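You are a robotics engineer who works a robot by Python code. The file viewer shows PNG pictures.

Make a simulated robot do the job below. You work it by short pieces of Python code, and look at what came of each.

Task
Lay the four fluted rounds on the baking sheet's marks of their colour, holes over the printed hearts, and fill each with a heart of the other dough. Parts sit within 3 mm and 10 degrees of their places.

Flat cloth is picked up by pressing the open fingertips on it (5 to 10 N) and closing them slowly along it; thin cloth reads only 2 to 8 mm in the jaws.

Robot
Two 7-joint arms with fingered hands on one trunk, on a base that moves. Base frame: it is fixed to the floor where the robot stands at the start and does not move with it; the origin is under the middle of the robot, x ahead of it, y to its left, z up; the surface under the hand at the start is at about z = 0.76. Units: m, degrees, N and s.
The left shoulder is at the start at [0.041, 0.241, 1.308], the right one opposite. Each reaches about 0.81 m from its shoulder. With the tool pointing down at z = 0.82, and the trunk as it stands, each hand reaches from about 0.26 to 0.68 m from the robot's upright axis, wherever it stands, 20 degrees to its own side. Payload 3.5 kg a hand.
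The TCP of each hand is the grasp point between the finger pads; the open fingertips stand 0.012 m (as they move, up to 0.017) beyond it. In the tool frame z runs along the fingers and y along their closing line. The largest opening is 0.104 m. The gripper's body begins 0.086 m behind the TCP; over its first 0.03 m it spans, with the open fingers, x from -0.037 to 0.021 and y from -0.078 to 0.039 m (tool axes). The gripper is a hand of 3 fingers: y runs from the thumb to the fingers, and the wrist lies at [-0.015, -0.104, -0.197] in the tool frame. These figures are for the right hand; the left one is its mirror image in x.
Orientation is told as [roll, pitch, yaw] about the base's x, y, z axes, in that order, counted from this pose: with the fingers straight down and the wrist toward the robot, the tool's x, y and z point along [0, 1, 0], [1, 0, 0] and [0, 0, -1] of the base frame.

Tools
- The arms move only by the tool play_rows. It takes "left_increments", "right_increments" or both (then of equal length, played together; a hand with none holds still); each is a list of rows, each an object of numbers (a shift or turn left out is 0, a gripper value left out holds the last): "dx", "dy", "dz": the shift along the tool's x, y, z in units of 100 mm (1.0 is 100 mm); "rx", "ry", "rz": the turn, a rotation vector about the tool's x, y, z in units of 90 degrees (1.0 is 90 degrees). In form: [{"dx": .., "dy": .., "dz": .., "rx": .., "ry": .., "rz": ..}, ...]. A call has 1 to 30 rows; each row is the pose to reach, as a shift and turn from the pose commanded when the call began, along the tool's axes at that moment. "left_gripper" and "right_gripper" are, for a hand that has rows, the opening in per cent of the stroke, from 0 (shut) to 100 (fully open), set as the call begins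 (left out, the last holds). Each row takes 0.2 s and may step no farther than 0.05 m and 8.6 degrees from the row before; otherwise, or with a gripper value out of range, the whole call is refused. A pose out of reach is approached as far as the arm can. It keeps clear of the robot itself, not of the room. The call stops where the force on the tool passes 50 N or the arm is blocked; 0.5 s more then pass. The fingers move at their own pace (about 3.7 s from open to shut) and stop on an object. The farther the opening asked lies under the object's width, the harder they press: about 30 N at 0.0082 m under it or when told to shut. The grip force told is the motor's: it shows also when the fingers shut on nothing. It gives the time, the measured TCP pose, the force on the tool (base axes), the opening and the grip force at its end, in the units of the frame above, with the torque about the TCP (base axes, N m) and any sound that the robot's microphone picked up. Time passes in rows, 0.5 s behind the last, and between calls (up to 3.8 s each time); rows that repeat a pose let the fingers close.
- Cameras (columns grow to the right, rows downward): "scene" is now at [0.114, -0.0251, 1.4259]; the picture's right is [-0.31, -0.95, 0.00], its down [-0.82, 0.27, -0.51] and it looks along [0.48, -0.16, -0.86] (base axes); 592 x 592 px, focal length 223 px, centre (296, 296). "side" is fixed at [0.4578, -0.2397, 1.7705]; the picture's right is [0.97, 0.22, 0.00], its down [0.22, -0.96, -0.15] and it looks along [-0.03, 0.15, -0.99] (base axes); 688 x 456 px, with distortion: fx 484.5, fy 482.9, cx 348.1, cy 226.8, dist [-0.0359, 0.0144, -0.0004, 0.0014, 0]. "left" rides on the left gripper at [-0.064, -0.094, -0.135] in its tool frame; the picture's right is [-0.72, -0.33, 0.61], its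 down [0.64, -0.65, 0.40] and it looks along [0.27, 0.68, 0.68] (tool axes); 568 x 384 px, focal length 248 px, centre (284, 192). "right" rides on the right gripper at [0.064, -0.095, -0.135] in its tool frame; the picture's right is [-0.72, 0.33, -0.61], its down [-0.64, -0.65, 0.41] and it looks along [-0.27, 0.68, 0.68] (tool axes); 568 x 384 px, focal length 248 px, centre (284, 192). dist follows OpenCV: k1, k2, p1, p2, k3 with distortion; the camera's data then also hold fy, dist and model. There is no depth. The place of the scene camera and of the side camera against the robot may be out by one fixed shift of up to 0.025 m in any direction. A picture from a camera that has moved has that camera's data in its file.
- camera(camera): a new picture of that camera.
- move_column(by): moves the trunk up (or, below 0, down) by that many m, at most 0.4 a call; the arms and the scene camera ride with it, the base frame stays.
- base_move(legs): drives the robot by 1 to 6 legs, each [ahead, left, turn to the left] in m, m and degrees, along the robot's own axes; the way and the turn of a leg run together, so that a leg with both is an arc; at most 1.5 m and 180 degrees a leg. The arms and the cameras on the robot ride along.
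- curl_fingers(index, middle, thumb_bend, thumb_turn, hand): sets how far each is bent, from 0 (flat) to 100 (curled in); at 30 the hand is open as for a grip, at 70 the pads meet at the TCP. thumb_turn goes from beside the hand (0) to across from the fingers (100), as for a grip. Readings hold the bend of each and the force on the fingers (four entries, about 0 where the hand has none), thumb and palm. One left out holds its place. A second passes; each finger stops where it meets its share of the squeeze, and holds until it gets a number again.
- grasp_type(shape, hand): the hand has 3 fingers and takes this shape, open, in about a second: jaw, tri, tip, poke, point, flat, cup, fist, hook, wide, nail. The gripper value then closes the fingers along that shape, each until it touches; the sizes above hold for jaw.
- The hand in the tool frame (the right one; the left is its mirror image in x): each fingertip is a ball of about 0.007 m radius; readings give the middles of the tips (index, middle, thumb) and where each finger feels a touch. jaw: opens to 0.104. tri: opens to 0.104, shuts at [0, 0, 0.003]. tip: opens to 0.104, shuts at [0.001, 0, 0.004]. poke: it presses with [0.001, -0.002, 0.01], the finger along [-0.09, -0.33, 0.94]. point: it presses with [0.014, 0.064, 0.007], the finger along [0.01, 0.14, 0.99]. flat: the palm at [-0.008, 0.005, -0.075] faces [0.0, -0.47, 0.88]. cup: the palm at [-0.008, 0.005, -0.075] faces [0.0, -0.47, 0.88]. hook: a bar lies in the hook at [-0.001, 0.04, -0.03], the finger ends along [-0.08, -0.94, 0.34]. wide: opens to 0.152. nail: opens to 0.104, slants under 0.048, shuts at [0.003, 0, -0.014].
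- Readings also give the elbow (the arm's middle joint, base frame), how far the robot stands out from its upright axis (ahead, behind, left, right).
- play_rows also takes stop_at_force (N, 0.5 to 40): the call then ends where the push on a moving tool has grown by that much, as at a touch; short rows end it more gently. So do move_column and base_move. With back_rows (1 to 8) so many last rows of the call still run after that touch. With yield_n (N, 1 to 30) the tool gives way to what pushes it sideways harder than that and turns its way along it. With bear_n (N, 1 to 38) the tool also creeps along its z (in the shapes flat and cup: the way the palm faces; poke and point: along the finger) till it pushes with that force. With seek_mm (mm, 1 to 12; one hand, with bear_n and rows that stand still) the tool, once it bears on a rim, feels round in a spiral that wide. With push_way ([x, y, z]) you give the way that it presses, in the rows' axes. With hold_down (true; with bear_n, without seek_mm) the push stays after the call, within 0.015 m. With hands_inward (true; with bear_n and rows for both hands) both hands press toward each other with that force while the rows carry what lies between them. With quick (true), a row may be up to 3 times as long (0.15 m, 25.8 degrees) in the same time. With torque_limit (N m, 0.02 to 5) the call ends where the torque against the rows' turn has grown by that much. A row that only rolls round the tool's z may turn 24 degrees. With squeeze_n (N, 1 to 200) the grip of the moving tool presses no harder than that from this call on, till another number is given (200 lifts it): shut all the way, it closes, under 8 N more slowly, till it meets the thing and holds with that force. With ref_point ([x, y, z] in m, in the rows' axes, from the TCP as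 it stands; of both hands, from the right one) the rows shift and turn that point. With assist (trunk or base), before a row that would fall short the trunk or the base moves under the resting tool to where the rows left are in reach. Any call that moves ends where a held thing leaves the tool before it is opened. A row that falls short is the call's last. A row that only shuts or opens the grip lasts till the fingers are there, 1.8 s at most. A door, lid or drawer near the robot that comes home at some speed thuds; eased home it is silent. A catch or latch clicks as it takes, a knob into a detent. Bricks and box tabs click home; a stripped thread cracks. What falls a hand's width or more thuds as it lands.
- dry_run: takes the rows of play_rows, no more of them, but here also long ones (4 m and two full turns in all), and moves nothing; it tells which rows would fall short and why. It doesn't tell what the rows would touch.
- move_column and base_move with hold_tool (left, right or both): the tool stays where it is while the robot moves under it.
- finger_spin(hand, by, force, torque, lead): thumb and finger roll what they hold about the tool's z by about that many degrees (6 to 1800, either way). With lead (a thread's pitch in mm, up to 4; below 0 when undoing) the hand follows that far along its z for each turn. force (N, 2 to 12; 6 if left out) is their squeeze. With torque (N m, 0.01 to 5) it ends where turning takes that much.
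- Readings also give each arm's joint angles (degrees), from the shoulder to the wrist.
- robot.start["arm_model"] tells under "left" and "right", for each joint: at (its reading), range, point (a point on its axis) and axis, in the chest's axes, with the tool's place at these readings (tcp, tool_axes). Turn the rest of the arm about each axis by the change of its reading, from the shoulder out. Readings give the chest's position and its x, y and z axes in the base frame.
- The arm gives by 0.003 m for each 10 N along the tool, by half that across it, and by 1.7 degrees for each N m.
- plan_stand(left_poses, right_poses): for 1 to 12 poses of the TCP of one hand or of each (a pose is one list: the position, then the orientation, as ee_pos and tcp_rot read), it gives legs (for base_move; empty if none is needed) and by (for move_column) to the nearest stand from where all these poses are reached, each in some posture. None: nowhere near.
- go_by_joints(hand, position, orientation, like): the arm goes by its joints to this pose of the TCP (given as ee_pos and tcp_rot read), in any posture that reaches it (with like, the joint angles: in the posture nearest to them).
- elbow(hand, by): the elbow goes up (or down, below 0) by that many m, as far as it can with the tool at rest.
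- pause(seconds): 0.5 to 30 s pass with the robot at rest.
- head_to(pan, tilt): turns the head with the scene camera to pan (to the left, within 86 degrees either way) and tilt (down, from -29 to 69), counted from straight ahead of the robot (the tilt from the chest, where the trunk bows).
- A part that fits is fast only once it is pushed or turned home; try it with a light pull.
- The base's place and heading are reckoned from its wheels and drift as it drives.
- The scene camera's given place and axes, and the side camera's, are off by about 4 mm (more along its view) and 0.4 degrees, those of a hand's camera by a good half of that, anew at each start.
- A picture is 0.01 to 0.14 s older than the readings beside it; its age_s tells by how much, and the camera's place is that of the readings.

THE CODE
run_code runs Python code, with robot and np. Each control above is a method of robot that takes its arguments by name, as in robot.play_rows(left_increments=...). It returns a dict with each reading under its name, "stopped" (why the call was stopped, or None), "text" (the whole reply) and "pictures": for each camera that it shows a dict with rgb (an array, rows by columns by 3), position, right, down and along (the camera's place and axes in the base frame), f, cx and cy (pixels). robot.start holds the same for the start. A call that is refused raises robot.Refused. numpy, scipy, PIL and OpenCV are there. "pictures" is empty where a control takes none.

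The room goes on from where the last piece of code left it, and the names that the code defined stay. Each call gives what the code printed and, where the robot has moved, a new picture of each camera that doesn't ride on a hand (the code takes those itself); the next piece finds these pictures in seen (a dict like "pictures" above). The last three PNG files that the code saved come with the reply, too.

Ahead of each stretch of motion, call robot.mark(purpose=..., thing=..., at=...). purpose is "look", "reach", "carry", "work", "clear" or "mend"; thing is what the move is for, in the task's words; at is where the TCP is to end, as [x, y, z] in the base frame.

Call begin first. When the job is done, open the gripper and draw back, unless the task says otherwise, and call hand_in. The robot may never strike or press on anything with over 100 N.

Request:
begin()

```text
The code runs in /workdir/runs/start0.
time_s: 0.0
left_ee_pos: [0.5681, 0.0217, 1.165]
left_tcp_rot: [0.0, 0.0, 0.1]
left_ft_force: [0.6, -0.3, -0.2]
left_ft_torque: [-0.02, 0.03, 0.01]
left_gripper_width: 0.1037
left_grasp_force: 0.0
left_shape: jaw
left_bend: [30.0, 30.0, 30.0, 97.0]
left_finger forces: [0.0, 0.1, 0.0, 0.1, 0.1, 0.1]
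left_fingertips: [[-0.0065, 0.0575, 0.0021], [0.011, 0.0592, 0.0041], [0.0004, -0.059, 0.0028]]
left_joint angles: [66.3, -2.9, -37.7, 83.8, 13.9, -105.9, 39.5]
left_elbow: [0.3202, 0.2082, 1.1943]
right_ee_pos: [0.3117, -0.3562, 1.0063]
right_tcp_rot: [0.0, 0.1, 0.0]
right_ft_force: [-0.2, 0.2, 1.1]
right_ft_torque: [0.0, 0.02, 0.03]
right_gripper_width: 0.1036
right_grasp_force: 0.1
right_shape: jaw
right_bend: [30.0, 30.0, 30.0, 97.0]
right_finger forces: [0.0, 0.0, 0.0, 0.1, 0.0, 0.0]
right_fingertips: [[0.006, 0.0579, 0.0021], [-0.0113, 0.0585, 0.0041], [-0.0005, -0.059, 0.002]]
right_joint angles: [-30.6, 49.0, 24.8, 143.8, 40.2, -74.1, 27.6]
right_elbow: [-0.0419, -0.4762, 1.1358]
trunk travel left (down, up): [-0.403, 0.351]
robot x, y, heading: [-0.0029, -0.003, 0.0]
stands out: [0.643, 0.24, 0.301, 0.553]
chest position: [0.0211, 0.0014, 1.3092]
chest axes: [[0.9982, 0.0, -0.0597], [0.0, 1.0, 0.0], [0.0597, 0.0, 0.9982]]
head pan, tilt: [-18.2, 59.6]
at 0 s; pictures: scene, side
```

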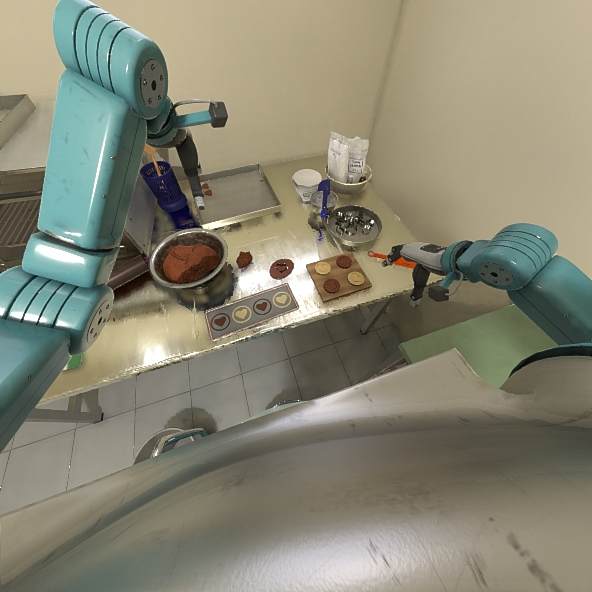

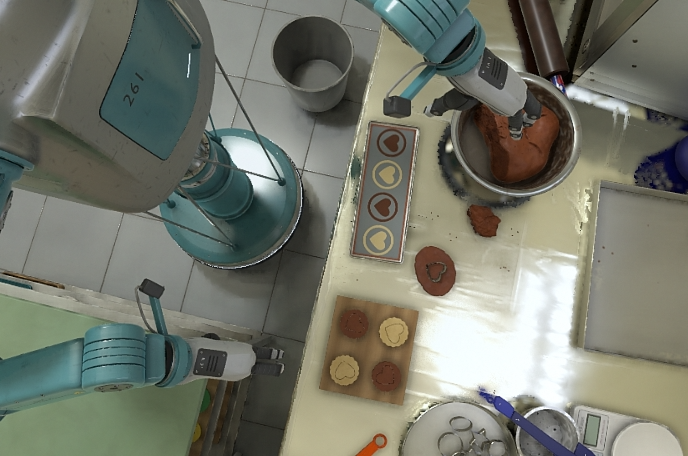

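```python
import cv2, numpy as np
from PIL import Image
print(robot.start.keys())
P=robot.start['pictures']
for k,v in P.items():
    print(k,{a:(b if a!='rgb' else b.shape) for a,b in v.items()})
def crop(img,x0,y0,x1,y1,s,name):
    im=Image.fromarray(img[y0:y1,x0:x1]).resize(((x1-x0)*s,(y1-y0)*s),Image.BICUBIC); im.save(name)
crop(P['side']['rgb'],305,280,435,420,7,'a.png')
crop(P['side']['rgb'],335,110,475,305,5,'b.png')
crop(P['scene']['rgb'],195,235,385,350,6,'c.png')
print(robot.start['arm_model'])
```

```text
dict_keys(['stopped', 'text', 'time_s', 'left_ee_pos', 'left_tcp_rot', 'left_ft_force', 'left_ft_torque', 'left_gripper_width', 'left_grasp_force', 'left_shape', 'left_bend', 'left_finger forces', 'left_fingertips', 'left_joint angles', 'left_elbow', 'right_ee_pos', 'right_tcp_rot', 'right_ft_force', 'right_ft_torque', 'right_gripper_width', 'right_grasp_force', 'right_shape', 'right_bend', 'right_finger forces', 'right_fingertips', 'right_joint angles', 'right_elbow', 'trunk travel left (down, up)', 'robot x, y, heading', 'stands out', 'chest position', 'chest axes', 'head pan, tilt', 'pictures', 'arm_model'])
scene {'position': array([ 0.114 , -0.0251,  1.4259]), 'right': array([-0.3128, -0.9498,  0.    ]), 'down': array([-0.8194,  0.2698, -0.5057]), 'along': array([ 0.4804, -0.1582, -0.8627]), 'f': 222.6, 'cx': 296.0, 'cy': 296.0, 'age_s': 0.077, 'rgb': (592, 592, 3)}
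right {'position': array([ 0.219 , -0.2917,  1.1429]), 'right': array([ 0.327 , -0.7201,  0.612 ]), 'down': array([-0.6529, -0.6404, -0.4046]), 'along': array([ 0.6833, -0.2672, -0.6795]), 'f': 247.6, 'cx': 284.0, 'cy': 192.0, 'age_s': 0.087, 'rgb': (384, 568, 3)}
left {'position': array([ 0.4719, -0.0417,  1.2989]), 'right': array([-0.3267, -0.7191, -0.6133]), 'down': array([-0.6533,  0.6407, -0.4033]), 'along': array([ 0.6829,  0.269 , -0.6792]), 'f': 247.6, 'cx': 284.0, 'cy': 192.0, 'age_s': 0.075, 'rgb': (384, 568, 3)}
side {'position': array([ 0.4578, -0.2397,  1.7705]), 'right': array([0.9745, 0.2244, 0.    ]), 'down': array([ 0.2218, -0.9634, -0.1502]), 'along': array([-0.0337,  0.1464, -0.9887]), 'f': 484.5, 'cx': 348.1, 'cy': 226.8, 'fy': 482.9, 'dist': array([-0.0359,  0.0144, -0.0004,  0.0014,  0.    ]), 'model': 'radial', 'age_s': 0.085, 'rgb': (456, 688, 3)}
{'left': {'at': [66.33, -2.92, -37.67, 83.78, 13.88, -105.92, 39.55], 'range': [[-66.0, 170.0], [-23.0, 147.0], [-147.0, 147.0], [2.0, 144.0], [-164.0, 164.0], [-115.0, 115.0], [-172.0, 172.0]], 'point': [[0.02, 0.1735, 0.0], [0.02, 0.2405, 0.0], [0.1028, 0.2359, -0.0363], [0.3042, 0.2076, -0.0997], [0.3639, 0.1535, -0.052], [0.4371, 0.0376, 0.0785], [0.4727, 0.0376, 0.0366]], 'axis': [[0.0, -1.0, 0.0], [0.4015, 0.0, 0.9159], [-0.9147, 0.0509, 0.4009], [-0.2822, -0.7905, -0.5435], [-0.3867, 0.6122, -0.6896], [-0.4846, -0.7712, -0.4129], [-0.6484, -0.0001, 0.7613]], 'slides': [False, False, False, False, False, False, False], 'tcp': [0.5531, 0.0225, -0.1121], 'tool_axes': [[-0.0001, 1.0, 0.0], [0.9982, 0.0001, 0.0597], [0.0597, 0.0, -0.9982]]}, 'right': {'at': [-30.62, 48.99, 24.82, 143.81, 40.22, -74.11, 27.57], 'range': [[-66.0, 170.0], [-23.0, 147.0], [-147.0, 147.0], [2.0, 144.0], [-164.0, 164.0], [-115.0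, 115.0], [-172.0, 172.0]], 'point': [[0.02, -0.1735, 0.0], [0.02, -0.2405, 0.0], [-0.0102, -0.3088, -0.0511], [-0.0537, -0.476, -0.1758], [0.036, -0.4554, -0.1591], [0.1925, -0.3709, -0.094], [0.2281, -0.3709, -0.136]], 'axis': [[0.0, -1.0, 0.0], [-0.8605, 0.0, 0.5094], [-0.3343, -0.7546, -0.5647], [-0.0124, -0.5956, 0.8032], [0.8262, 0.4463, 0.3438], [0.3542, -0.886, 0.2992], [0.6476, 0.0016, -0.762]], 'slides': [False, False, False, False, False, False, False], 'tcp': [0.3083, -0.3555, -0.2848], 'tool_axes': [[-0.0017, 1.0, 0.0007], [0.9983, 0.0017, 0.0587], [0.0587, 0.0008, -0.9983]]}}
at 0 s; pictures: a.png, b.png, c.png
```

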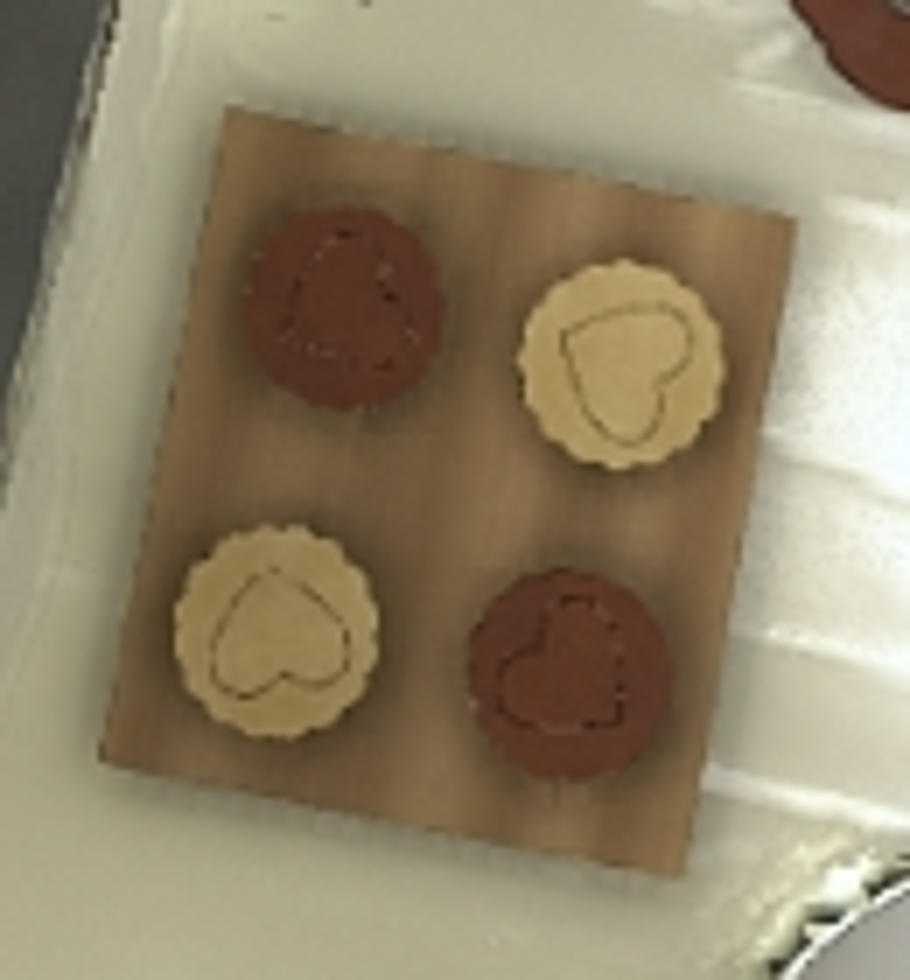

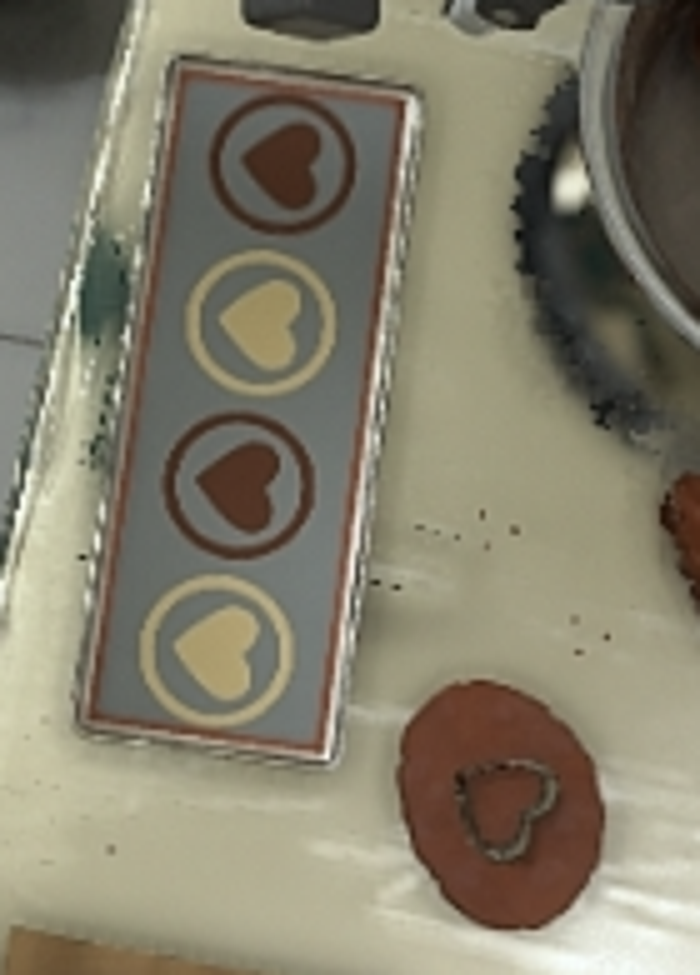

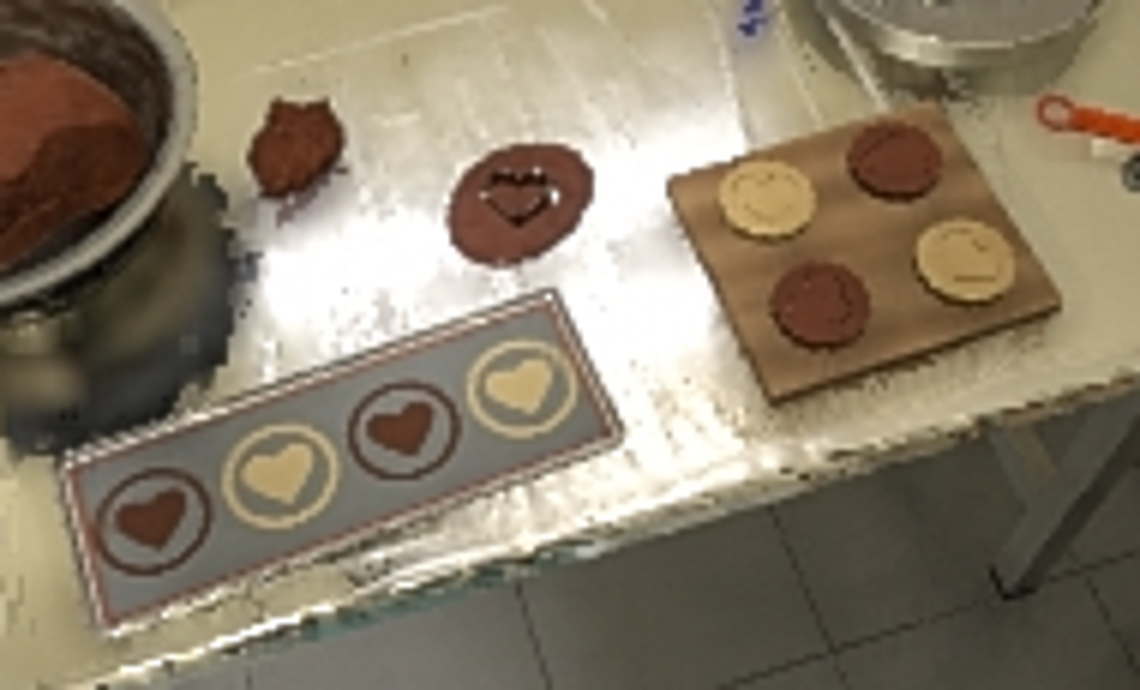

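```python
Image.fromarray(P['right']['rgb']).resize((1136,768),Image.BICUBIC).save('a.png')
Image.fromarray(P['left']['rgb']).resize((1136,768),Image.BICUBIC).save('b.png')
def ray(c,u,v):
    fx=c['f']; fy=c.get('fy',fx)
    if 'dist' in c:
        K=np.array([[fx,0,c['cx']],[0,fy,c['cy']],[0,0,1.]])
        x,y=cv2.undistortPoints(np.array([[[u,v]]],float),K,np.array(c['dist'],float))[0,0]
    else: x,y=(u-c['cx'])/fx,(v-c['cy'])/fy
    return np.array(c['along'])+x*np.array(c['right'])+y*np.array(c['down'])
def onz(c,u,v,z):
    d=ray(c,u,v); p=np.array(c['position']); return p+d*(z-p[2])/d[2]
def proj(c,X):
    X=np.asarray(X,float); d=X-np.array(c['position'])
    z=d@np.array(c['along']); x=d@np.array(c['right'])/z; y=d@np.array(c['down'])/z
    if 'dist' in c:
        k1,k2,p1,p2,k3=c['dist']; r2=x*x+y*y; f=1+k1*r2+k2*r2**2+k3*r2**3
        x,y=x*f+2*p1*x*y+p2*(r2+2*x*x), y*f+p1*(r2+2*y*y)+2*p2*x*y
    return np.stack([c['cx']+c['f']*x,c['cy']+c.get('fy',c['f'])*y],-1)
def tri(obs):
    A=np.zeros((3,3));b=np.zeros(3)
    for c,u,v in obs:
        d=ray(c,u,v);d/=np.linalg.norm(d);M=np.eye(3)-np.outer(d,d);A+=M;b+=M@np.array(c['position'])
    X=np.linalg.solve(A,b);return X,[np.round(proj(c,X)-[u,v],1) for c,u,v in obs]
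sd=[(345,307),(621,364),(277,632),(570,674)]
sc=[(820,302),(767,198),(965,258),(895,158)]
for a,b in zip(sd,sc):
    print(tri([(P['side'],305+a[0]/7-.5,280+a[1]/7-.5),(P['scene'],195+b[0]/6-.5,235+b[1]/6-.5)]))
sd=[(283,164),(260,323),(239,485),(216,651)]
sc=[(153,520),(279,476),(403,431),(522,388)]
for a,b in zip(sd,sc):
    print(tri([(P['side'],335+a[0]/5-.5,110+a[1]/5-.5),(P['scene'],195+b[0]/6-.5,235+b[1]/6-.5)]))
print(robot.start['text'])
```

```text
(array([ 0.48138358, -0.27979411,  0.77102698]), [array([ 1.2, -1.3]), array([1. , 0.2])])
(array([ 0.56242071, -0.27813258,  0.77100642]), [array([ 1. , -1.1]), array([0.8, 0.1])])
(array([ 0.48295432, -0.37386912,  0.77169731]), [array([ 1.3, -1.2]), array([1. , 0.2])])
(array([ 0.56712688, -0.36671755,  0.7699677 ]), [array([ 1.2, -1.3]), array([0.9, 0.2])])
(array([0.47307577, 0.1157484 , 0.75628067]), [array([ 0.5, -0.9]), array([0.7, 0. ])])
(array([0.47892576, 0.04502997, 0.75358366]), [array([ 0.7, -1.2]), array([0.9, 0.1])])
(array([ 0.48548409, -0.02699825,  0.75257687]), [array([ 0.7, -1.1]), array([0.8, 0.1])])
(array([ 0.49154947, -0.09925018,  0.75199479]), [array([ 0.8, -1.1]), array([0.8, 0.1])])
time_s: 0.0
left_ee_pos: [0.5681, 0.0217, 1.165]
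left_tcp_rot: [0.0, 0.0, 0.1]
left_ft_force: [0.6, -0.3, -0.2]
left_ft_torque: [-0.02, 0.03, 0.01]
left_gripper_width: 0.1037
left_grasp_force: 0.0
left_shape: jaw
left_bend: [30.0, 30.0, 30.0, 97.0]
left_finger forces: [0.0, 0.1, 0.0, 0.1, 0.1, 0.1]
left_fingertips: [[-0.0065, 0.0575, 0.0021], [0.011, 0.0592, 0.0041], [0.0004, -0.059, 0.0028]]
left_joint angles: [66.3, -2.9, -37.7, 83.8, 13.9, -105.9, 39.5]
left_elbow: [0.3202, 0.2082, 1.1943]
right_ee_pos: [0.3117, -0.3562, 1.0063]
right_tcp_rot: [0.0, 0.1, 0.0]
right_ft_force: [-0.2, 0.2, 1.1]
right_ft_torque: [0.0, 0.02, 0.03]
right_gripper_width: 0.1036
right_grasp_force: 0.1
right_shape: jaw
right_bend: [30.0, 30.0, 30.0, 97.0]
right_finger forces: [0.0, 0.0, 0.0, 0.1, 0.0, 0.0]
right_fingertips: [[0.006, 0.0579, 0.0021], [-0.0113, 0.0585, 0.0041], [-0.0005, -0.059, 0.002]]
right_joint angles: [-30.6, 49.0, 24.8, 143.8, 40.2, -74.1, 27.6]
right_elbow: [-0.0419, -0.4762, 1.1358]
trunk travel left (down, up): [-0.403, 0.351]
robot x, y, heading: [-0.0029, -0.003, 0.0]
stands out: [0.643, 0.24, 0.301, 0.553]
chest position: [0.0211, 0.0014, 1.3092]
chest axes: [[0.9982, 0.0, -0.0597], [0.0, 1.0, 0.0], [0.0597, 0.0, 0.9982]]
head pan, tilt: [-18.2, 59.6]
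at 0 s; pictures: a.png, b.png
```

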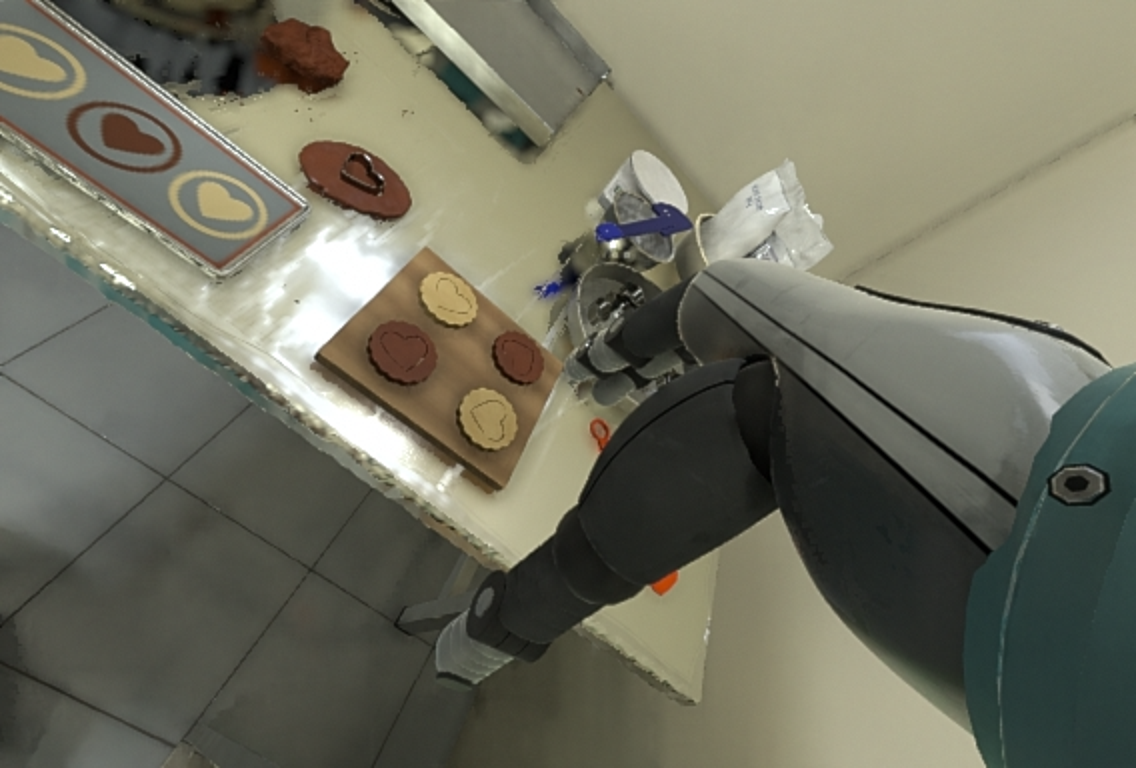

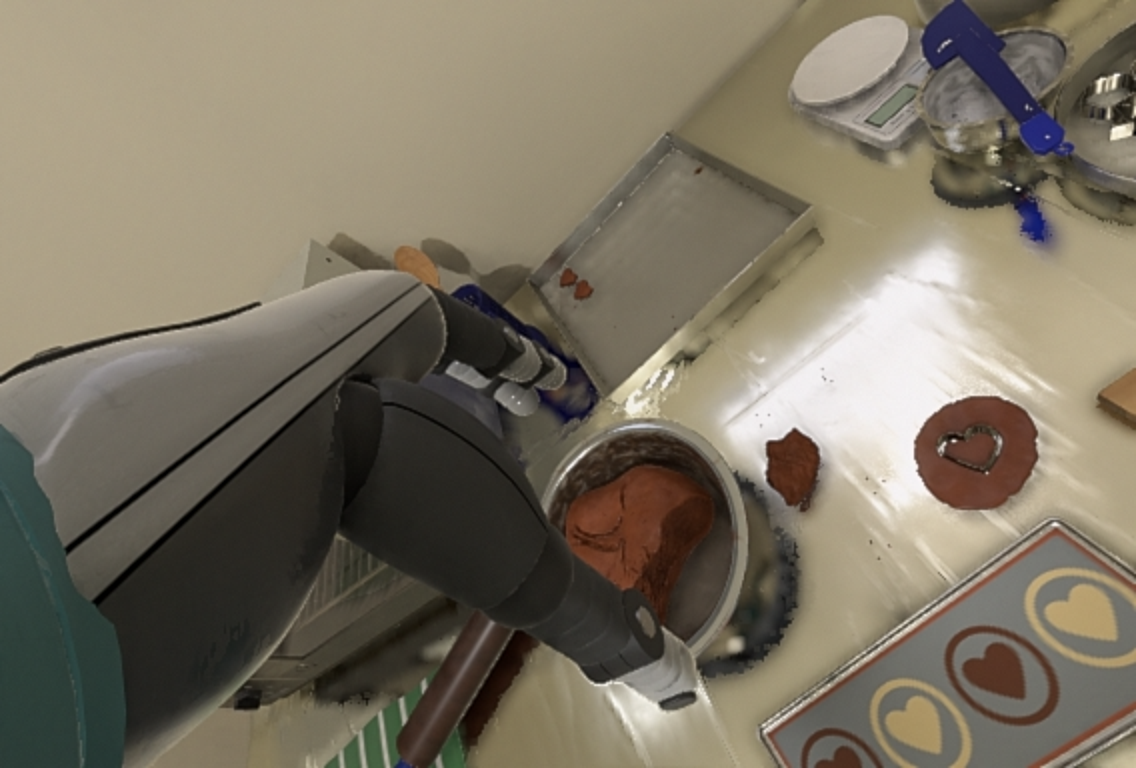

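```python
from scipy.spatial.transform import Rotation as Rot
from scipy.optimize import least_squares
from scipy import ndimage as ndi
def ortho(c,cx,cy,z,hx,hy,res):
    # picture: up = +x, left = +y
    xs=cx+hx-np.arange(int(round(2*hx/res)))*res; ys=cy+hy-np.arange(int(round(2*hy/res)))*res
    X,Y=np.meshgrid(xs,ys,indexing='ij'); uv=proj(c,np.stack([X,Y,np.full_like(X,z)],-1)).astype(np.float32)
    return cv2.remap(c['rgb'],uv[...,0],uv[...,1],cv2.INTER_CUBIC)
print(tri([(P['right'],218/2-.5,204/2-.5),(P['left'],1086/2-.5,616/2-.5)]))
print(tri([(P['right'],125/2-.5,137/2-.5),(P['left'],1001/2-.5,674/2-.5)]))
print(tri([(P['right'],310/2-.5,207/2-.5),(P['left'],1055/2-.5,519/2-.5)]))
print(tri([(P['right'],425/2-.5,246/2-.5),(P['left'],1097/2-.5,396/2-.5)]))
o=[ortho(P[k],0.52,-0.325,0.772,0.11,0.11,0.0004) for k in ['side','right','scene']]
Image.fromarray(np.hstack(o)).save('a.png')
o=[ortho(P[k],0.48,0.01,0.754,0.07,0.17,0.0005) for k in ['side','right','scene','left']]
Image.fromarray(np.vstack([np.hstack(o[:2]),np.hstack(o[2:])])).save('b.png')
crop(P['right']['rgb'],150,115,295,255,7,'c.png')

AM=robot.start['arm_model']
R0=np.array([[0,1,0],[1,0,0],[0,0,-1.]]).T
def Rtool(rpy): return Rot.from_euler('xyz',rpy,degrees=True).as_matrix()@R0
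def fk(q,hand='right',st=None,dz=0):
    st=st or robot.start
    m=AM[hand]; R=np.eye(3); t=np.zeros(3); pts=[]
    for i in range(7):
        p=np.array(m['point'][i]); pts.append(R@p+t)
        Ri=Rot.from_rotvec(np.array(m['axis'][i])*np.radians(q[i]-m['at'][i])).as_matrix()
        t=R@(p-Ri@p)+t; R=R@Ri
    C=np.array(st['chest axes']).T; cp=np.array(st['chest position'])+[0,0,dz]
    return C@(R@np.array(m['tcp'])+t)+cp, C@R@np.array(m['tool_axes']).T, [C@p+cp for p in pts]
print(fk(AM['right']['at']))
print(fk(AM['left']['at'],'left'))
```

```text
(array([ 0.48543408, -0.10651616,  0.769409  ]), [array([-0.6, -0.1]), array([ 0. , -0.5])])
(array([ 0.47876248, -0.03683298,  0.77023833]), [array([-1. , -0.3]), array([ 0. , -0.8])])
(array([ 0.54322891, -0.14284577,  0.77087157]), [array([-0.9, -0.2]), array([ 0.1, -0.9])])
(array([ 0.59709019, -0.23083332,  0.77718356]), [array([-0.7, -0.1]), array([ 0.2, -0.8])])
(array([ 0.3118425 , -0.3541    ,  1.00650713]), array([[-1.65515000e-03,  1.00000745e+00, -1.00417000e-03],
       [ 1.00000000e+00,  1.70000000e-03,  8.00000000e-04],
       [ 8.00230000e-04, -1.00417000e-03, -1.00000745e+00]]), [array([ 0.041064, -0.1721  ,  1.308006]), array([ 0.041064, -0.2391  ,  1.308006]), array([ 0.00786769, -0.3074    ,  1.25880092]), array([-0.0429986 , -0.4746    ,  1.13692233]), array([ 0.04753693, -0.454     ,  1.14823718]), array([ 0.2076417 , -0.3695    ,  1.20387695]), array([ 0.24067022, -0.3695    ,  1.15982723])])
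(array([0.56651205, 0.0239    , 1.16428171]), array([[-9.98200000e-05,  9.99967330e-01, -2.23713492e-18],
       [ 1.00000000e+00,  1.00000000e-04,  0.00000000e+00],
       [ 5.97000000e-06,  2.23713492e-18, -9.99967330e-01]]), [array([0.041064, 0.1749  , 1.308006]), array([0.041064, 0.2419  , 1.308006]), array([0.12154785, 0.2373    , 1.26682818]), array([0.31880035, 0.209     , 1.19151872]), array([0.38124058, 0.1549    , 1.23556877]), array([0.46209967, 0.039     , 1.36146383]), array([0.49513416, 0.039     , 1.31751393])])
at 0 s; pictures: a.png, b.png, c.png
```

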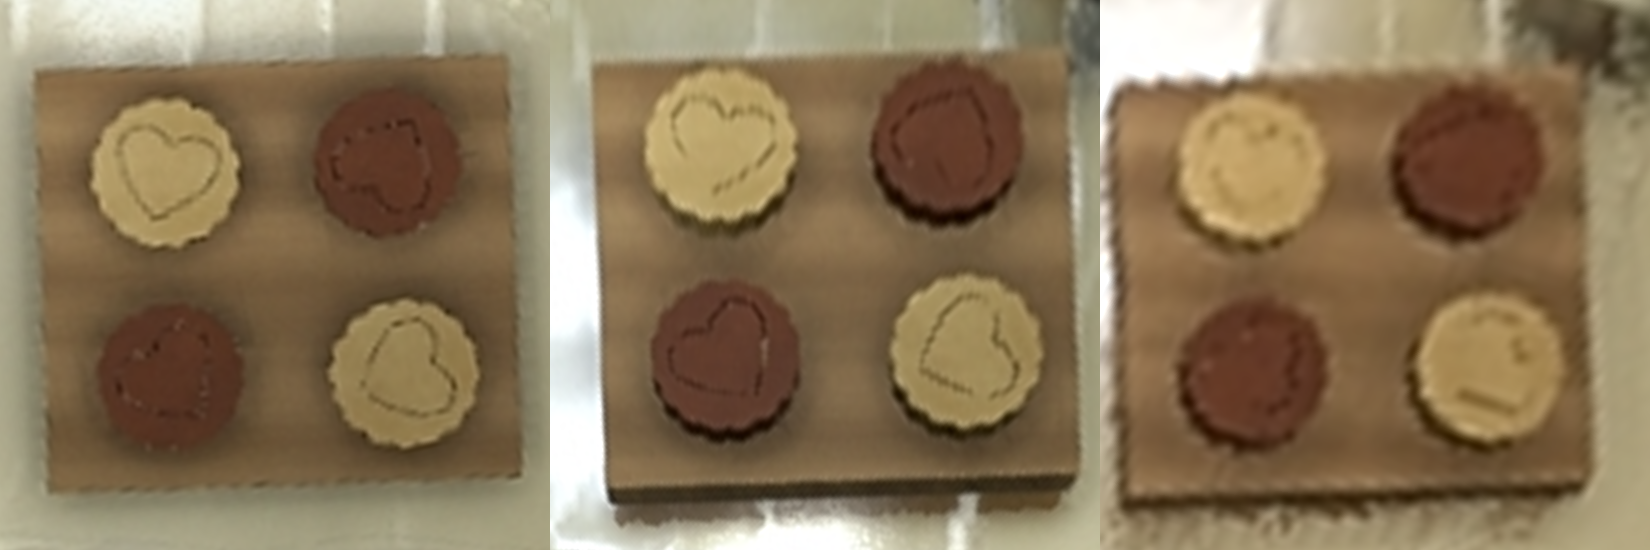

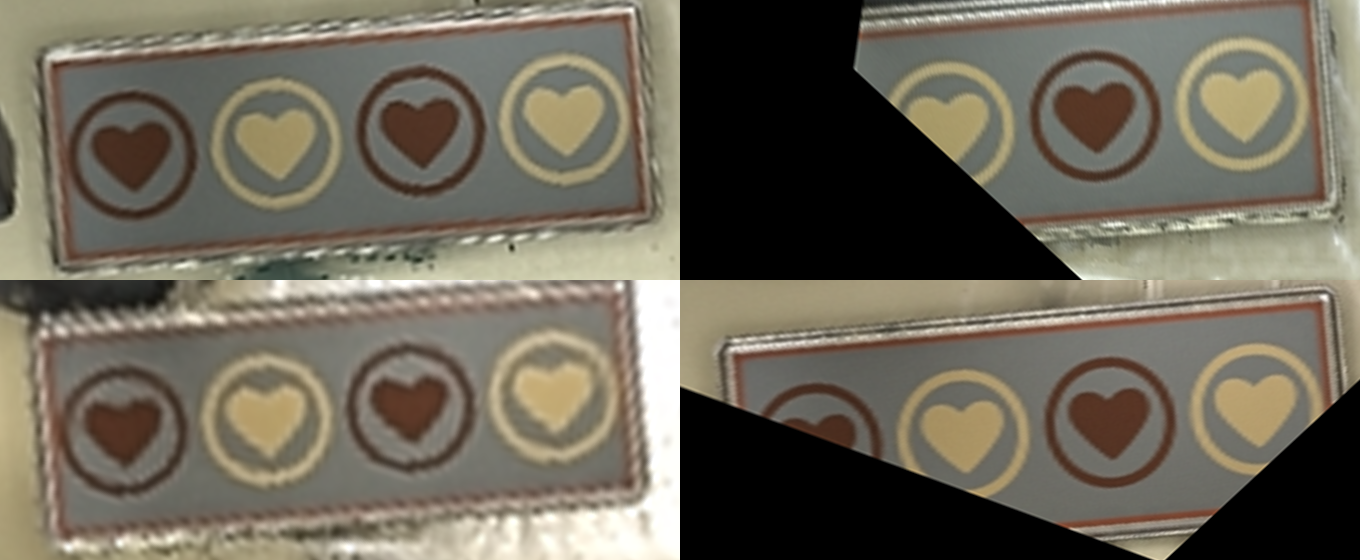

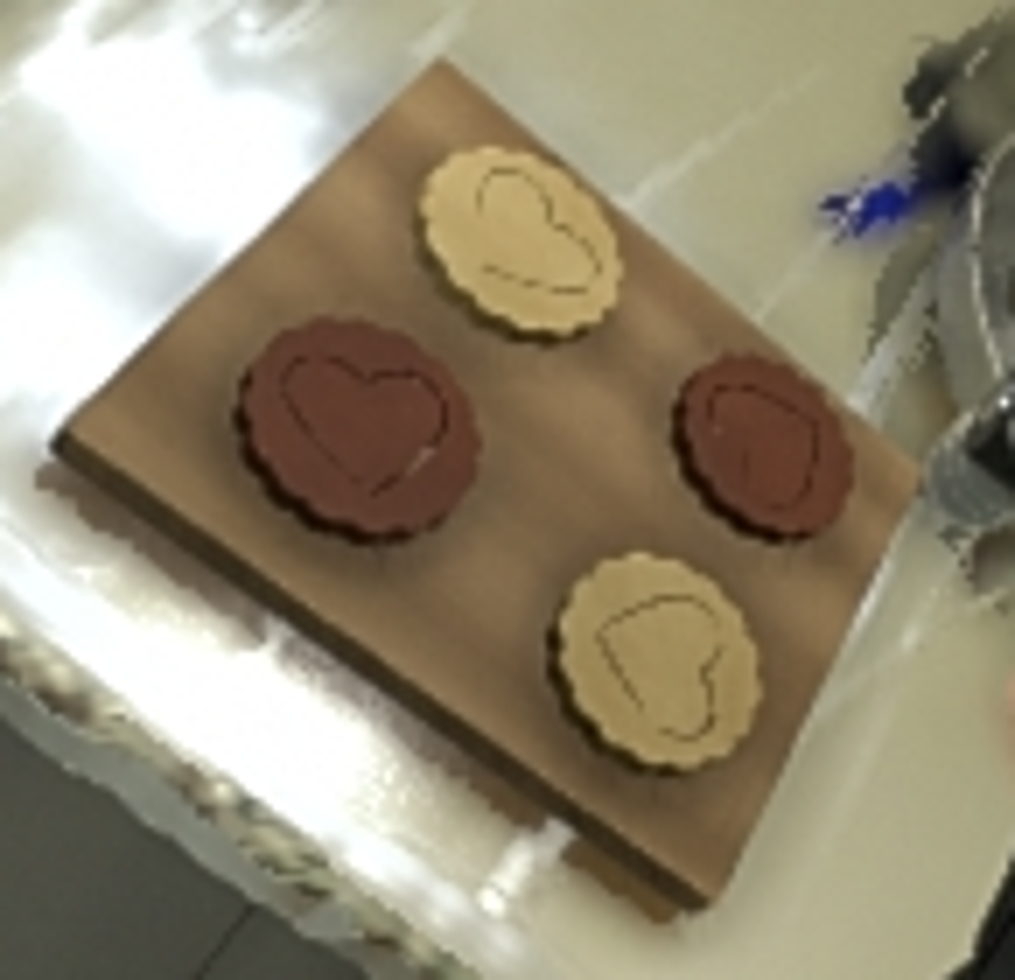

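```python
def fastfk(q,hand='right'):
    m=AMn[hand]; R=np.eye(3); t=np.zeros(3); pts=[]
    for i in range(7):
        p=m['point'][i]; pts.append(R@p+t); a=np.radians(q[i]-m['at'][i]); K=m['K'][i]
        Ri=np.eye(3)+np.sin(a)*K+(1-np.cos(a))*K@K
        t=R@(p-Ri@p)+t; R=R@Ri
    return R@m['tcp']+t, R@m['tool_axes'].T, pts
AMn={}
for h in AM:
    m={k:np.array(v,float) for k,v in AM[h].items()}
    m['K']=[np.array([[0,-a[2],a[1]],[a[2],0,-a[0]],[-a[1],a[0],0]])/np.linalg.norm(a) for a in m['axis']]
    AMn[h]=m
def ik(pos,R,q0,dz=0,hand='right',st=None,w=0.0005):
    st=st or robot.start
    C=np.array(st['chest axes']).T; cp=np.array(st['chest position'])+[0,0,dz]
    pl=C.T@(np.array(pos)-cp); Rl=C.T@R; rg=AMn[hand]['range']; q0=np.clip(np.array(q0,float),rg[:,0]+2.1,rg[:,1]-2.1)
    def f(q):
        p,Rq,_=fastfk(q,hand); E=Rq@Rl.T
        return np.r_[(p-pl)*100,Rot.from_matrix(E).as_rotvec()*20,(q-q0)*w]
    s=least_squares(f,q0,bounds=(rg[:,0]+2,rg[:,1]-2),max_nfev=60)
    return s.x,np.linalg.norm(s.fun[:6]),C@fastfk(s.x,hand)[2][3]+cp
pl={'A':(0.478,-0.287,0.78),'B':(0.559,-0.285,0.78),'C':(0.48,-0.381,0.78),'D':(0.563,-0.374,0.78),'M1':(0.485,-0.106,0.772),'M2':(0.479,-0.036,0.772),'M3':(0.473,0.035,0.772),'M4':(0.467,0.105,0.772)}
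import time;t=time.time()
for dz in [0,-0.1,-0.2]:
    print('dz',dz)
    for k,p in pl.items():
        q1,e,el=ik(p,Rtool([0,0,30]),AM['right']['at'],dz); ok=[30] if e<0.05 else []
        for sgn in (1,-1):
            q=q1
            for y in range(30+sgn*10,30+sgn*180,sgn*10):
                q,e,_=ik(p,Rtool([0,0,y]),q,dz)
                if e<0.05: ok.append(y)
                elif ok: break
        print(k,(min(ok),max(ok)) if ok else None,np.round(q1),np.round(el,2))
print(time.time()-t)
```

```text
dz 0
A (-120, 90) [ 15.  26. -15.  74.  48. -48. -33.] [ 0.12 -0.37  1.05]
B (-70, 40) [ 36.  21. -21.  45.  56. -44. -45.] [ 0.22 -0.33  1.08]
C (-120, 60) [ 18.  30.  -6.  61.  61. -51. -53.] [ 0.14 -0.39  1.06]
D None [ 51.  23. -29.  11.  86. -42. -78.] [ 0.27 -0.34  1.14]
M1 (-80, 90) [ 19.   9. -27.  73.  20. -47. -10.] [ 0.15 -0.27  1.03]
M2 (-60, 90) [ 21.   2. -33.  69.  11. -47.   1.] [ 0.16 -0.23  1.03]
M3 (-30, 80) [ 23.  -8. -34.  61.   1. -45.   5.] [ 0.16 -0.18  1.04]
M4 (0, 70) [ 28. -18. -36.  46.  -8. -40.  15.] [ 0.18 -0.13  1.06]
dz -0.1
A (-140, 130) [ 14.  31. -10.  94.  45. -64. -21.] [ 0.12 -0.39  0.96]
B (-100, 70) [ 32.  26. -16.  71.  47. -61. -28.] [ 0.2  -0.36  0.98]
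C (-140, 100) [ 16.  42.  -9.  83.  62. -59. -33.] [ 0.12 -0.44  0.99]
D (-100, 50) [ 38.  36. -22.  58.  64. -56. -41.] [ 0.2  -0.41  1.02]
M1 (-110, 130) [ 25.  20. -37.  94.  25. -63.   8.] [ 0.17 -0.33  0.95]
M2 (-90, 120) [ 28.  12. -43.  90.  17. -64.  14.] [ 0.18 -0.28  0.94]
M3 (-60, 110) [ 26.  -2. -41.  83.   6. -66.  13.] [ 0.18 -0.21  0.94]
M4 (-20, 100) [ 33.  -8. -51.  72.   4. -63.  24.] [ 0.2  -0.17  0.96]
dz -0.2
A (-110, 190) [ 21.  40. -12. 106.  51. -75.  -9.] [ 0.14 -0.43  0.89]
B (-120, 90) [ 38.  33. -20.  85.  51. -73. -16.] [ 0.21 -0.4   0.91]
C (-140, 160) [ 20.  51.  -8.  96.  66. -68. -21.] [ 0.12 -0.47  0.93]
D (-120, 70) [ 40.  41. -19.  73.  62. -69. -29.] [ 0.2  -0.43  0.94]
M1 (-70, 170) [ 36.  26. -41. 107.  32. -77.  17.] [ 0.21 -0.36  0.88]
M2 (-50, 150) [ 38.  16. -45. 103.  24. -80.  21.] [ 0.22 -0.3   0.87]
M3 (-40, 140) [ 46.  10. -59.  96.  23. -78.  33.] [ 0.26 -0.27  0.9 ]
M4 (-40, 120) [ 48.  -2. -61.  86.  18. -78.  36.] [ 0.26 -0.2   0.9 ]
23.35805058479309
at 0 s; pictures: none, as the robot has not moved
```

```python
from scipy.spatial.transform import Slerp
def rowfor(p0,Rc,p,R):
    d=Rc.T@(np.array(p)-p0)*10; rv=Rot.from_matrix(Rc.T@R).as_rotvec()/(np.pi/2)
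    return dict(dx=float(d[0]),dy=float(d[1]),dz=float(d[2]),rx=float(rv[0]),ry=float(rv[1]),rz=float(rv[2]))
S=robot.start
p0=np.array(S['right_ee_pos']);Rc=Rtool(S['right_tcp_rot'])
for dz in [0.10,0.13,0.16,0.19]:
    W=[((0.563,-0.374,0.86+dz),58),((0.563,-0.374,0.79+dz),58),((0.563,-0.374,0.84+dz),58),((0.52,-0.2,0.86+dz),-15),((0.479,-0.036,0.81+dz),-87),((0.479,-0.036,0.78+dz),-87)]
    r=robot.dry_run(right_increments=[rowfor(p0,Rc,p,Rtool([0,0,y])) for p,y in W]); print(dz,r['text'])
    W=[((0.563,-0.374,0.86+dz),-95),((0.563,-0.374,0.79+dz),-95),((0.563,-0.374,0.84+dz),-95),((0.52,-0.2,0.86+dz),12),((0.479,-0.036,0.81+dz),120),((0.479,-0.036,0.78+dz),120)]
    r=robot.dry_run(right_increments=[rowfor(p0,Rc,p,Rtool([0,0,y])) for p,y in W]); print(dz,'long',r['text'])
    for p,ys in [((0.563,-0.374,0.79),[30,50,60,70]),((0.479,-0.036,0.81),[0,-40,-70,-80,-90])]:
        q=AM['right']['at']
        for y in ys:
            q,e,el=ik(p,Rtool([0,0,y]),q,-dz); print('   ',y,np.round(q),round(e,2),np.round(el,2))
```

```text
0.1 right hand would fall short: row 5, 6 (row 5: the arm would meet the robot's body; short by 0.015 m and 6.0 degrees; another posture of the arm reaches the last pose; with assist the robot looks for a place from which the rows are in reach)
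right fingertips at the last pose, as now bent (base frame): [[0.488, -0.093, 0.878], [0.471, -0.094, 0.877], [0.476, 0.024, 0.879]]
0.1 long every row is in reach
right fingertips at the last pose, as now bent (base frame): [[0.445, 0.012, 0.878], [0.459, 0.022, 0.877], [0.509, -0.086, 0.879]]
    30 [ 36.  33. -15.  60.  59. -61. -41.] 0.0 [ 0.2  -0.4   1.01]
    50 [ 47.  30. -15.  41.  67. -70. -71.] 0.0 [ 0.24 -0.39  1.04]
    60 [ 57.  27. -17.  23.  68. -74. -89.] 0.0 [ 0.28 -0.37  1.07]
    70 [  64.   25.  -20.   11.   69.  -76. -102.] 0.94 [ 0.3  -0.36  1.1 ]
    0 [ 29.   6. -46.  96.  -4. -83.  46.] 0.0 [ 0.19 -0.25  0.94]
    -40 [  31.   -8.  -44.   81.  -24. -101.   77.] 0.0 [ 0.2  -0.18  0.96]
    -70 [  37.  -19.  -36.   62.  -30. -110.  101.] 0.0 [ 0.22 -0.12  0.99]
    -80 [  42.  -21.  -36.   53.  -26. -113.  112.] 0.0 [ 0.23 -0.12  1.01]
    -90 [  52.  -21.  -44.   39.   -8. -113.  128.] 0.45 [ 0.26 -0.11  1.04]
0.13 right hand would fall short: row 5, 6 (row 5: the arm would meet the robot's body; short by 0.048 m and 20.0 degrees; another posture of the arm reaches the last pose; with assist the robot looks for a place from which the rows are in reach)
right fingertips at the last pose, as now bent (base frame): [[0.488, -0.093, 0.908], [0.471, -0.094, 0.907], [0.476, 0.024, 0.909]]
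0.13 long every row is in reach
right fingertips at the last pose, as now bent (base frame): [[0.445, 0.012, 0.908], [0.459, 0.022, 0.907], [0.509, -0.086, 0.909]]
    30 [ 36.  34. -11.  66.  56. -66. -38.] 0.0 [ 0.2  -0.4   0.98]
    50 [ 46.  32. -13.  49.  65. -75. -66.] 0.0 [ 0.24 -0.39  1.01]
    60 [ 53.  30. -14.  36.  66. -79. -81.] 0.0 [ 0.26 -0.38  1.03]
    70 [  67.   26.  -22.   11.   70.  -80. -100.] 0.23 [ 0.3  -0.36  1.08]
    0 [ 35.   9. -50.  99.   1. -89.  51.] 0.0 [ 0.21 -0.27  0.93]
    -40 [  36.   -5.  -48.   85.  -17. -108.   80.] 0.0 [ 0.22 -0.19  0.94]
    -70 [  37.  -21.  -33.   67.  -36. -113.   96.] 0.22 [ 0.21 -0.12  0.96]
    -80 [  40.  -21.  -32.   60.  -31. -113.  106.] 1.75 [ 0.23 -0.12  0.97]
    -90 [  70.  -10.  -87.   50.   49. -113.  149.] 0.0 [ 0.31 -0.16  1.06]
0.16 every row is in reach
right fingertips at the last pose, as now bent (base frame): [[0.488, -0.093, 0.938], [0.471, -0.094, 0.937], [0.476, 0.024, 0.939]]
0.16 long every row is in reach
right fingertips at the last pose, as now bent (base frame): [[0.445, 0.012, 0.938], [0.459, 0.022, 0.937], [0.509, -0.086, 0.939]]
    30 [ 37.  33.  -7.  70.  53. -72. -36.] 0.0 [ 0.21 -0.4   0.95]
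    50 [ 46.  32.  -9.  54.  62. -80. -63.] 0.0 [ 0.24 -0.39  0.98]
    60 [ 52.  30. -11.  44.  64. -84. -76.] 0.0 [ 0.26 -0.39  1.  ]
    70 [ 62.  28. -13.  27.  63. -87. -91.] 0.0 [ 0.28 -0.38  1.03]
    0 [ 41.  12. -54. 103.   7. -93.  55.] 0.0 [ 0.24 -0.28  0.92]
    -40 [  40.   -4.  -51.   88.  -12. -113.   81.] 0.0 [ 0.24 -0.2   0.92]
    -70 [  35.  -21.  -31.   74.  -39. -113.   90.] 1.75 [ 0.21 -0.12  0.93]
    -80 [  37.  -21.  -30.   69.  -37. -113.  100.] 3.4 [ 0.21 -0.12  0.93]
    -90 [  77.   -8.  -94.   55.   62. -113.  153.] 0.0 [ 0.32 -0.17  1.06]
0.19 every row is in reach
right fingertips at the last pose, as now bent (base frame): [[0.488, -0.093, 0.968], [0.471, -0.095, 0.967], [0.476, 0.024, 0.969]]
0.19 long every row is in reach
right fingertips at the last pose, as now bent (base frame): [[0.445, 0.012, 0.968], [0.459, 0.022, 0.967], [0.509, -0.086, 0.969]]
    30 [ 40.  41. -19.  73.  62. -69. -29.] 0.0 [ 0.2  -0.43  0.95]
    50 [ 48.  38. -20.  59.  72. -78. -57.] 0.0 [ 0.23 -0.42  0.97]
    60 [ 54.  36. -21.  49.  74. -83. -70.] 0.0 [ 0.25 -0.41  0.98]
    70 [ 61.  33. -24.  36.  74. -88. -84.] 0.0 [ 0.28 -0.39  1.  ]
    0 [ 45.  13. -55. 105.  12. -97.  57.] 0.0 [ 0.25 -0.28  0.91]
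    -40 [  35.  -13.  -39.   91.  -29. -113.   66.] 0.0 [ 0.21 -0.15  0.88]
    -70 [  34.  -21.  -30.   80.  -42. -113.   85.] 3.19 [ 0.2  -0.12  0.89]
    -80 [  35.  -21.  -29.   77.  -41. -113.   94.] 4.89 [ 0.21 -0.12  0.89]
    -90 [  37.  -21.  -28.   72.  -37. -113.  105.] 6.53 [ 0.22 -0.12  0.9 ]
at 0 s; pictures: scene, side
```

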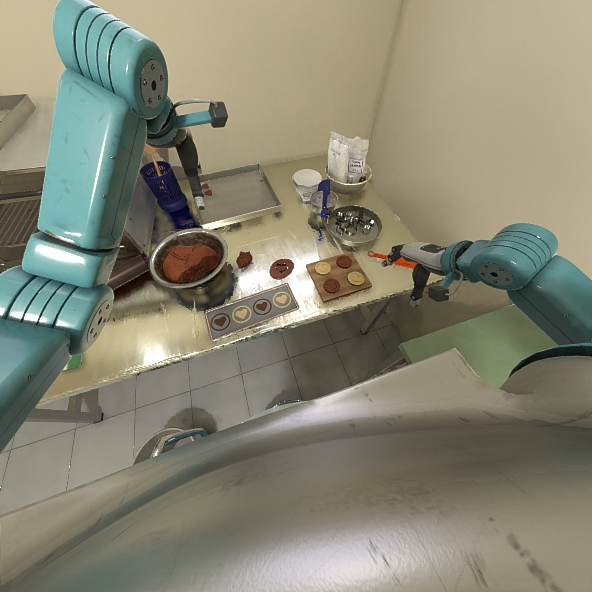

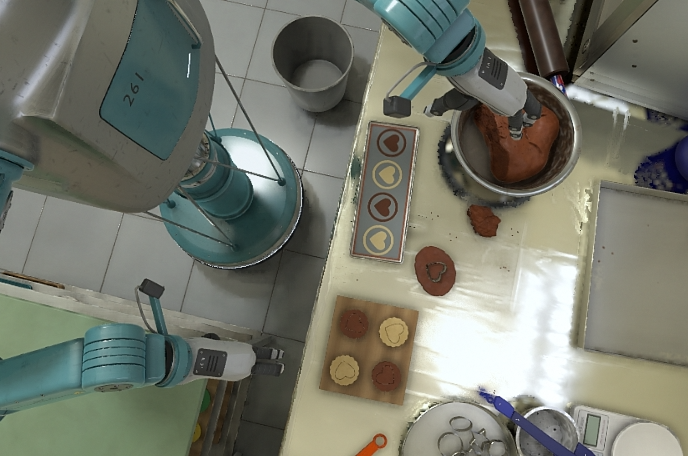

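```python
S=dict(robot.start); LOG=[]; PICS=[]
def upd(r):
    global S
    S={**S,**r}; LOG.append(r); return r
def show(r=None):
    r=r or S
    for k in ['stopped','time_s','right_ee_pos','right_tcp_rot','right_ft_force','right_gripper_width','right_grasp_force','right_bend','right_finger forces','right_fingertips','right_joint angles']:
        print(k,r.get(k))
def pose(h='right'): return np.array(S[h+'_ee_pos']),Rtool(S[h+'_tcp_rot'])
def snap(tag):
    r=robot.camera(camera='right'); c=dict(r['pictures']['right']); c['tag']=tag
    c['ee']=np.array(r.get('right_ee_pos',S['right_ee_pos'])); c['rot']=np.array(r.get('right_tcp_rot',S['right_tcp_rot'])); c['tips']=np.array(r.get('right_fingertips',S['right_fingertips']))
    PICS.append(c); return c
c=dict(P['right']);c.update(tag='start',ee=np.array(S['right_ee_pos']),rot=np.array(S['right_tcp_rot']),tips=np.array(S['right_fingertips']));PICS.append(c)
def prof(n,k=2):
    v=np.array([min(1,(i+1)/(k+1),(n-i)/(k+1)) for i in range(n)]); return np.cumsum(v)/v.sum()
def line_rows(h,p,rpy,n):
    p0,Rc=pose(h); e0=np.array(S[h+'_tcp_rot'])
    return [rowfor(p0,Rc,p0+(np.array(p)-p0)*s,Rtool(e0+(np.array(rpy)-e0)*s)) for s in prof(n)]
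RR=line_rows('right',(0.563,-0.374,1.01),(0,0,-90),14)
LR=line_rows('left',(0.36,0.34,1.14),(0,0,0),14)
d=robot.dry_run(right_increments=RR,left_increments=LR); print(d['text'])
if 'fall short' not in d['text']:
    robot.mark(purpose='reach',thing='far brown fluted round',at=[0.563,-0.374,0.795])
    r=upd(robot.play_rows(right_increments=RR,left_increments=LR,right_gripper=70)); print(r['text'])
    c=snap('D_high'); Image.fromarray(c['rgb']).resize((1136,768),Image.BICUBIC).save('a.png')
```

```text
every row is in reach
left fingertips at the last pose, as now bent (base frame): [[0.417, 0.335, 1.136], [0.418, 0.352, 1.135], [0.3, 0.341, 1.137]]
right fingertips at the last pose, as now bent (base frame): [[0.57, -0.431, 1.007], [0.553, -0.432, 1.006], [0.563, -0.314, 1.008]]
time_s: 3.3
left_ee_pos: [0.358, 0.3409, 1.1388]
left_tcp_rot: [0.0, 0.0, 0.0]
left_ft_force: [0.0, -0.9, -0.2]
left_ft_torque: [0.01, -0.05, 0.03]
left_gripper_width: 0.1037
left_grasp_force: 0.1
left_shape: jaw
left_bend: [30.0, 30.0, 30.0, 97.0]
left_finger forces: [0.0, 0.0, 0.0, 0.1, 0.0, 0.1]
left_fingertips: [[-0.0065, 0.0575, 0.0021], [0.011, 0.0592, 0.0041], [0.0004, -0.059, 0.0028]]
left_joint angles: [46.5, 96.8, -37.9, 142.1, 68.1, -65.5, 54.2]
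left_elbow: [0.0468, 0.541, 1.3353]
right_ee_pos: [0.5637, -0.3733, 1.0088]
right_tcp_rot: [0.0, 0.2, -90.2]
right_ft_force: [-0.8, 0.2, 0.5]
right_ft_torque: [0.04, 0.0, -0.01]
right_gripper_width: 0.0742
right_grasp_force: 0.1
right_shape: jaw
right_bend: [42.0, 42.0, 41.0, 99.0]
right_finger forces: [0.1, 0.0, 0.1, 0.0, 0.0, 0.0]
right_fingertips: [[0.0057, 0.0435, 0.0032], [-0.0117, 0.0432, 0.004], [0.0, -0.0436, 0.0029]]
right_joint angles: [52.8, 15.4, -19.9, 65.9, -13.0, -112.9, 86.9]
right_elbow: [0.2816, -0.3097, 1.1365]
left joints allow a turn about the tool's z of: [220.0, -10.0]
right joints allow a turn about the tool's z of: [30.0, -170.0]
trunk travel left (down, up): [-0.403, 0.351]
robot x, y, heading: [-0.0029, -0.003, 0.0]
stands out: [0.647, 0.24, 0.611, 0.445]
chest position: [0.0219, -0.0005, 1.3083]
chest axes: [[0.9982, 0.0, -0.06], [0.0, 1.0, 0.0], [0.06, 0.0, 0.9982]]
head pan, tilt: [-18.2, 59.6]
at 3 s; pictures: scene, side, a.png
```

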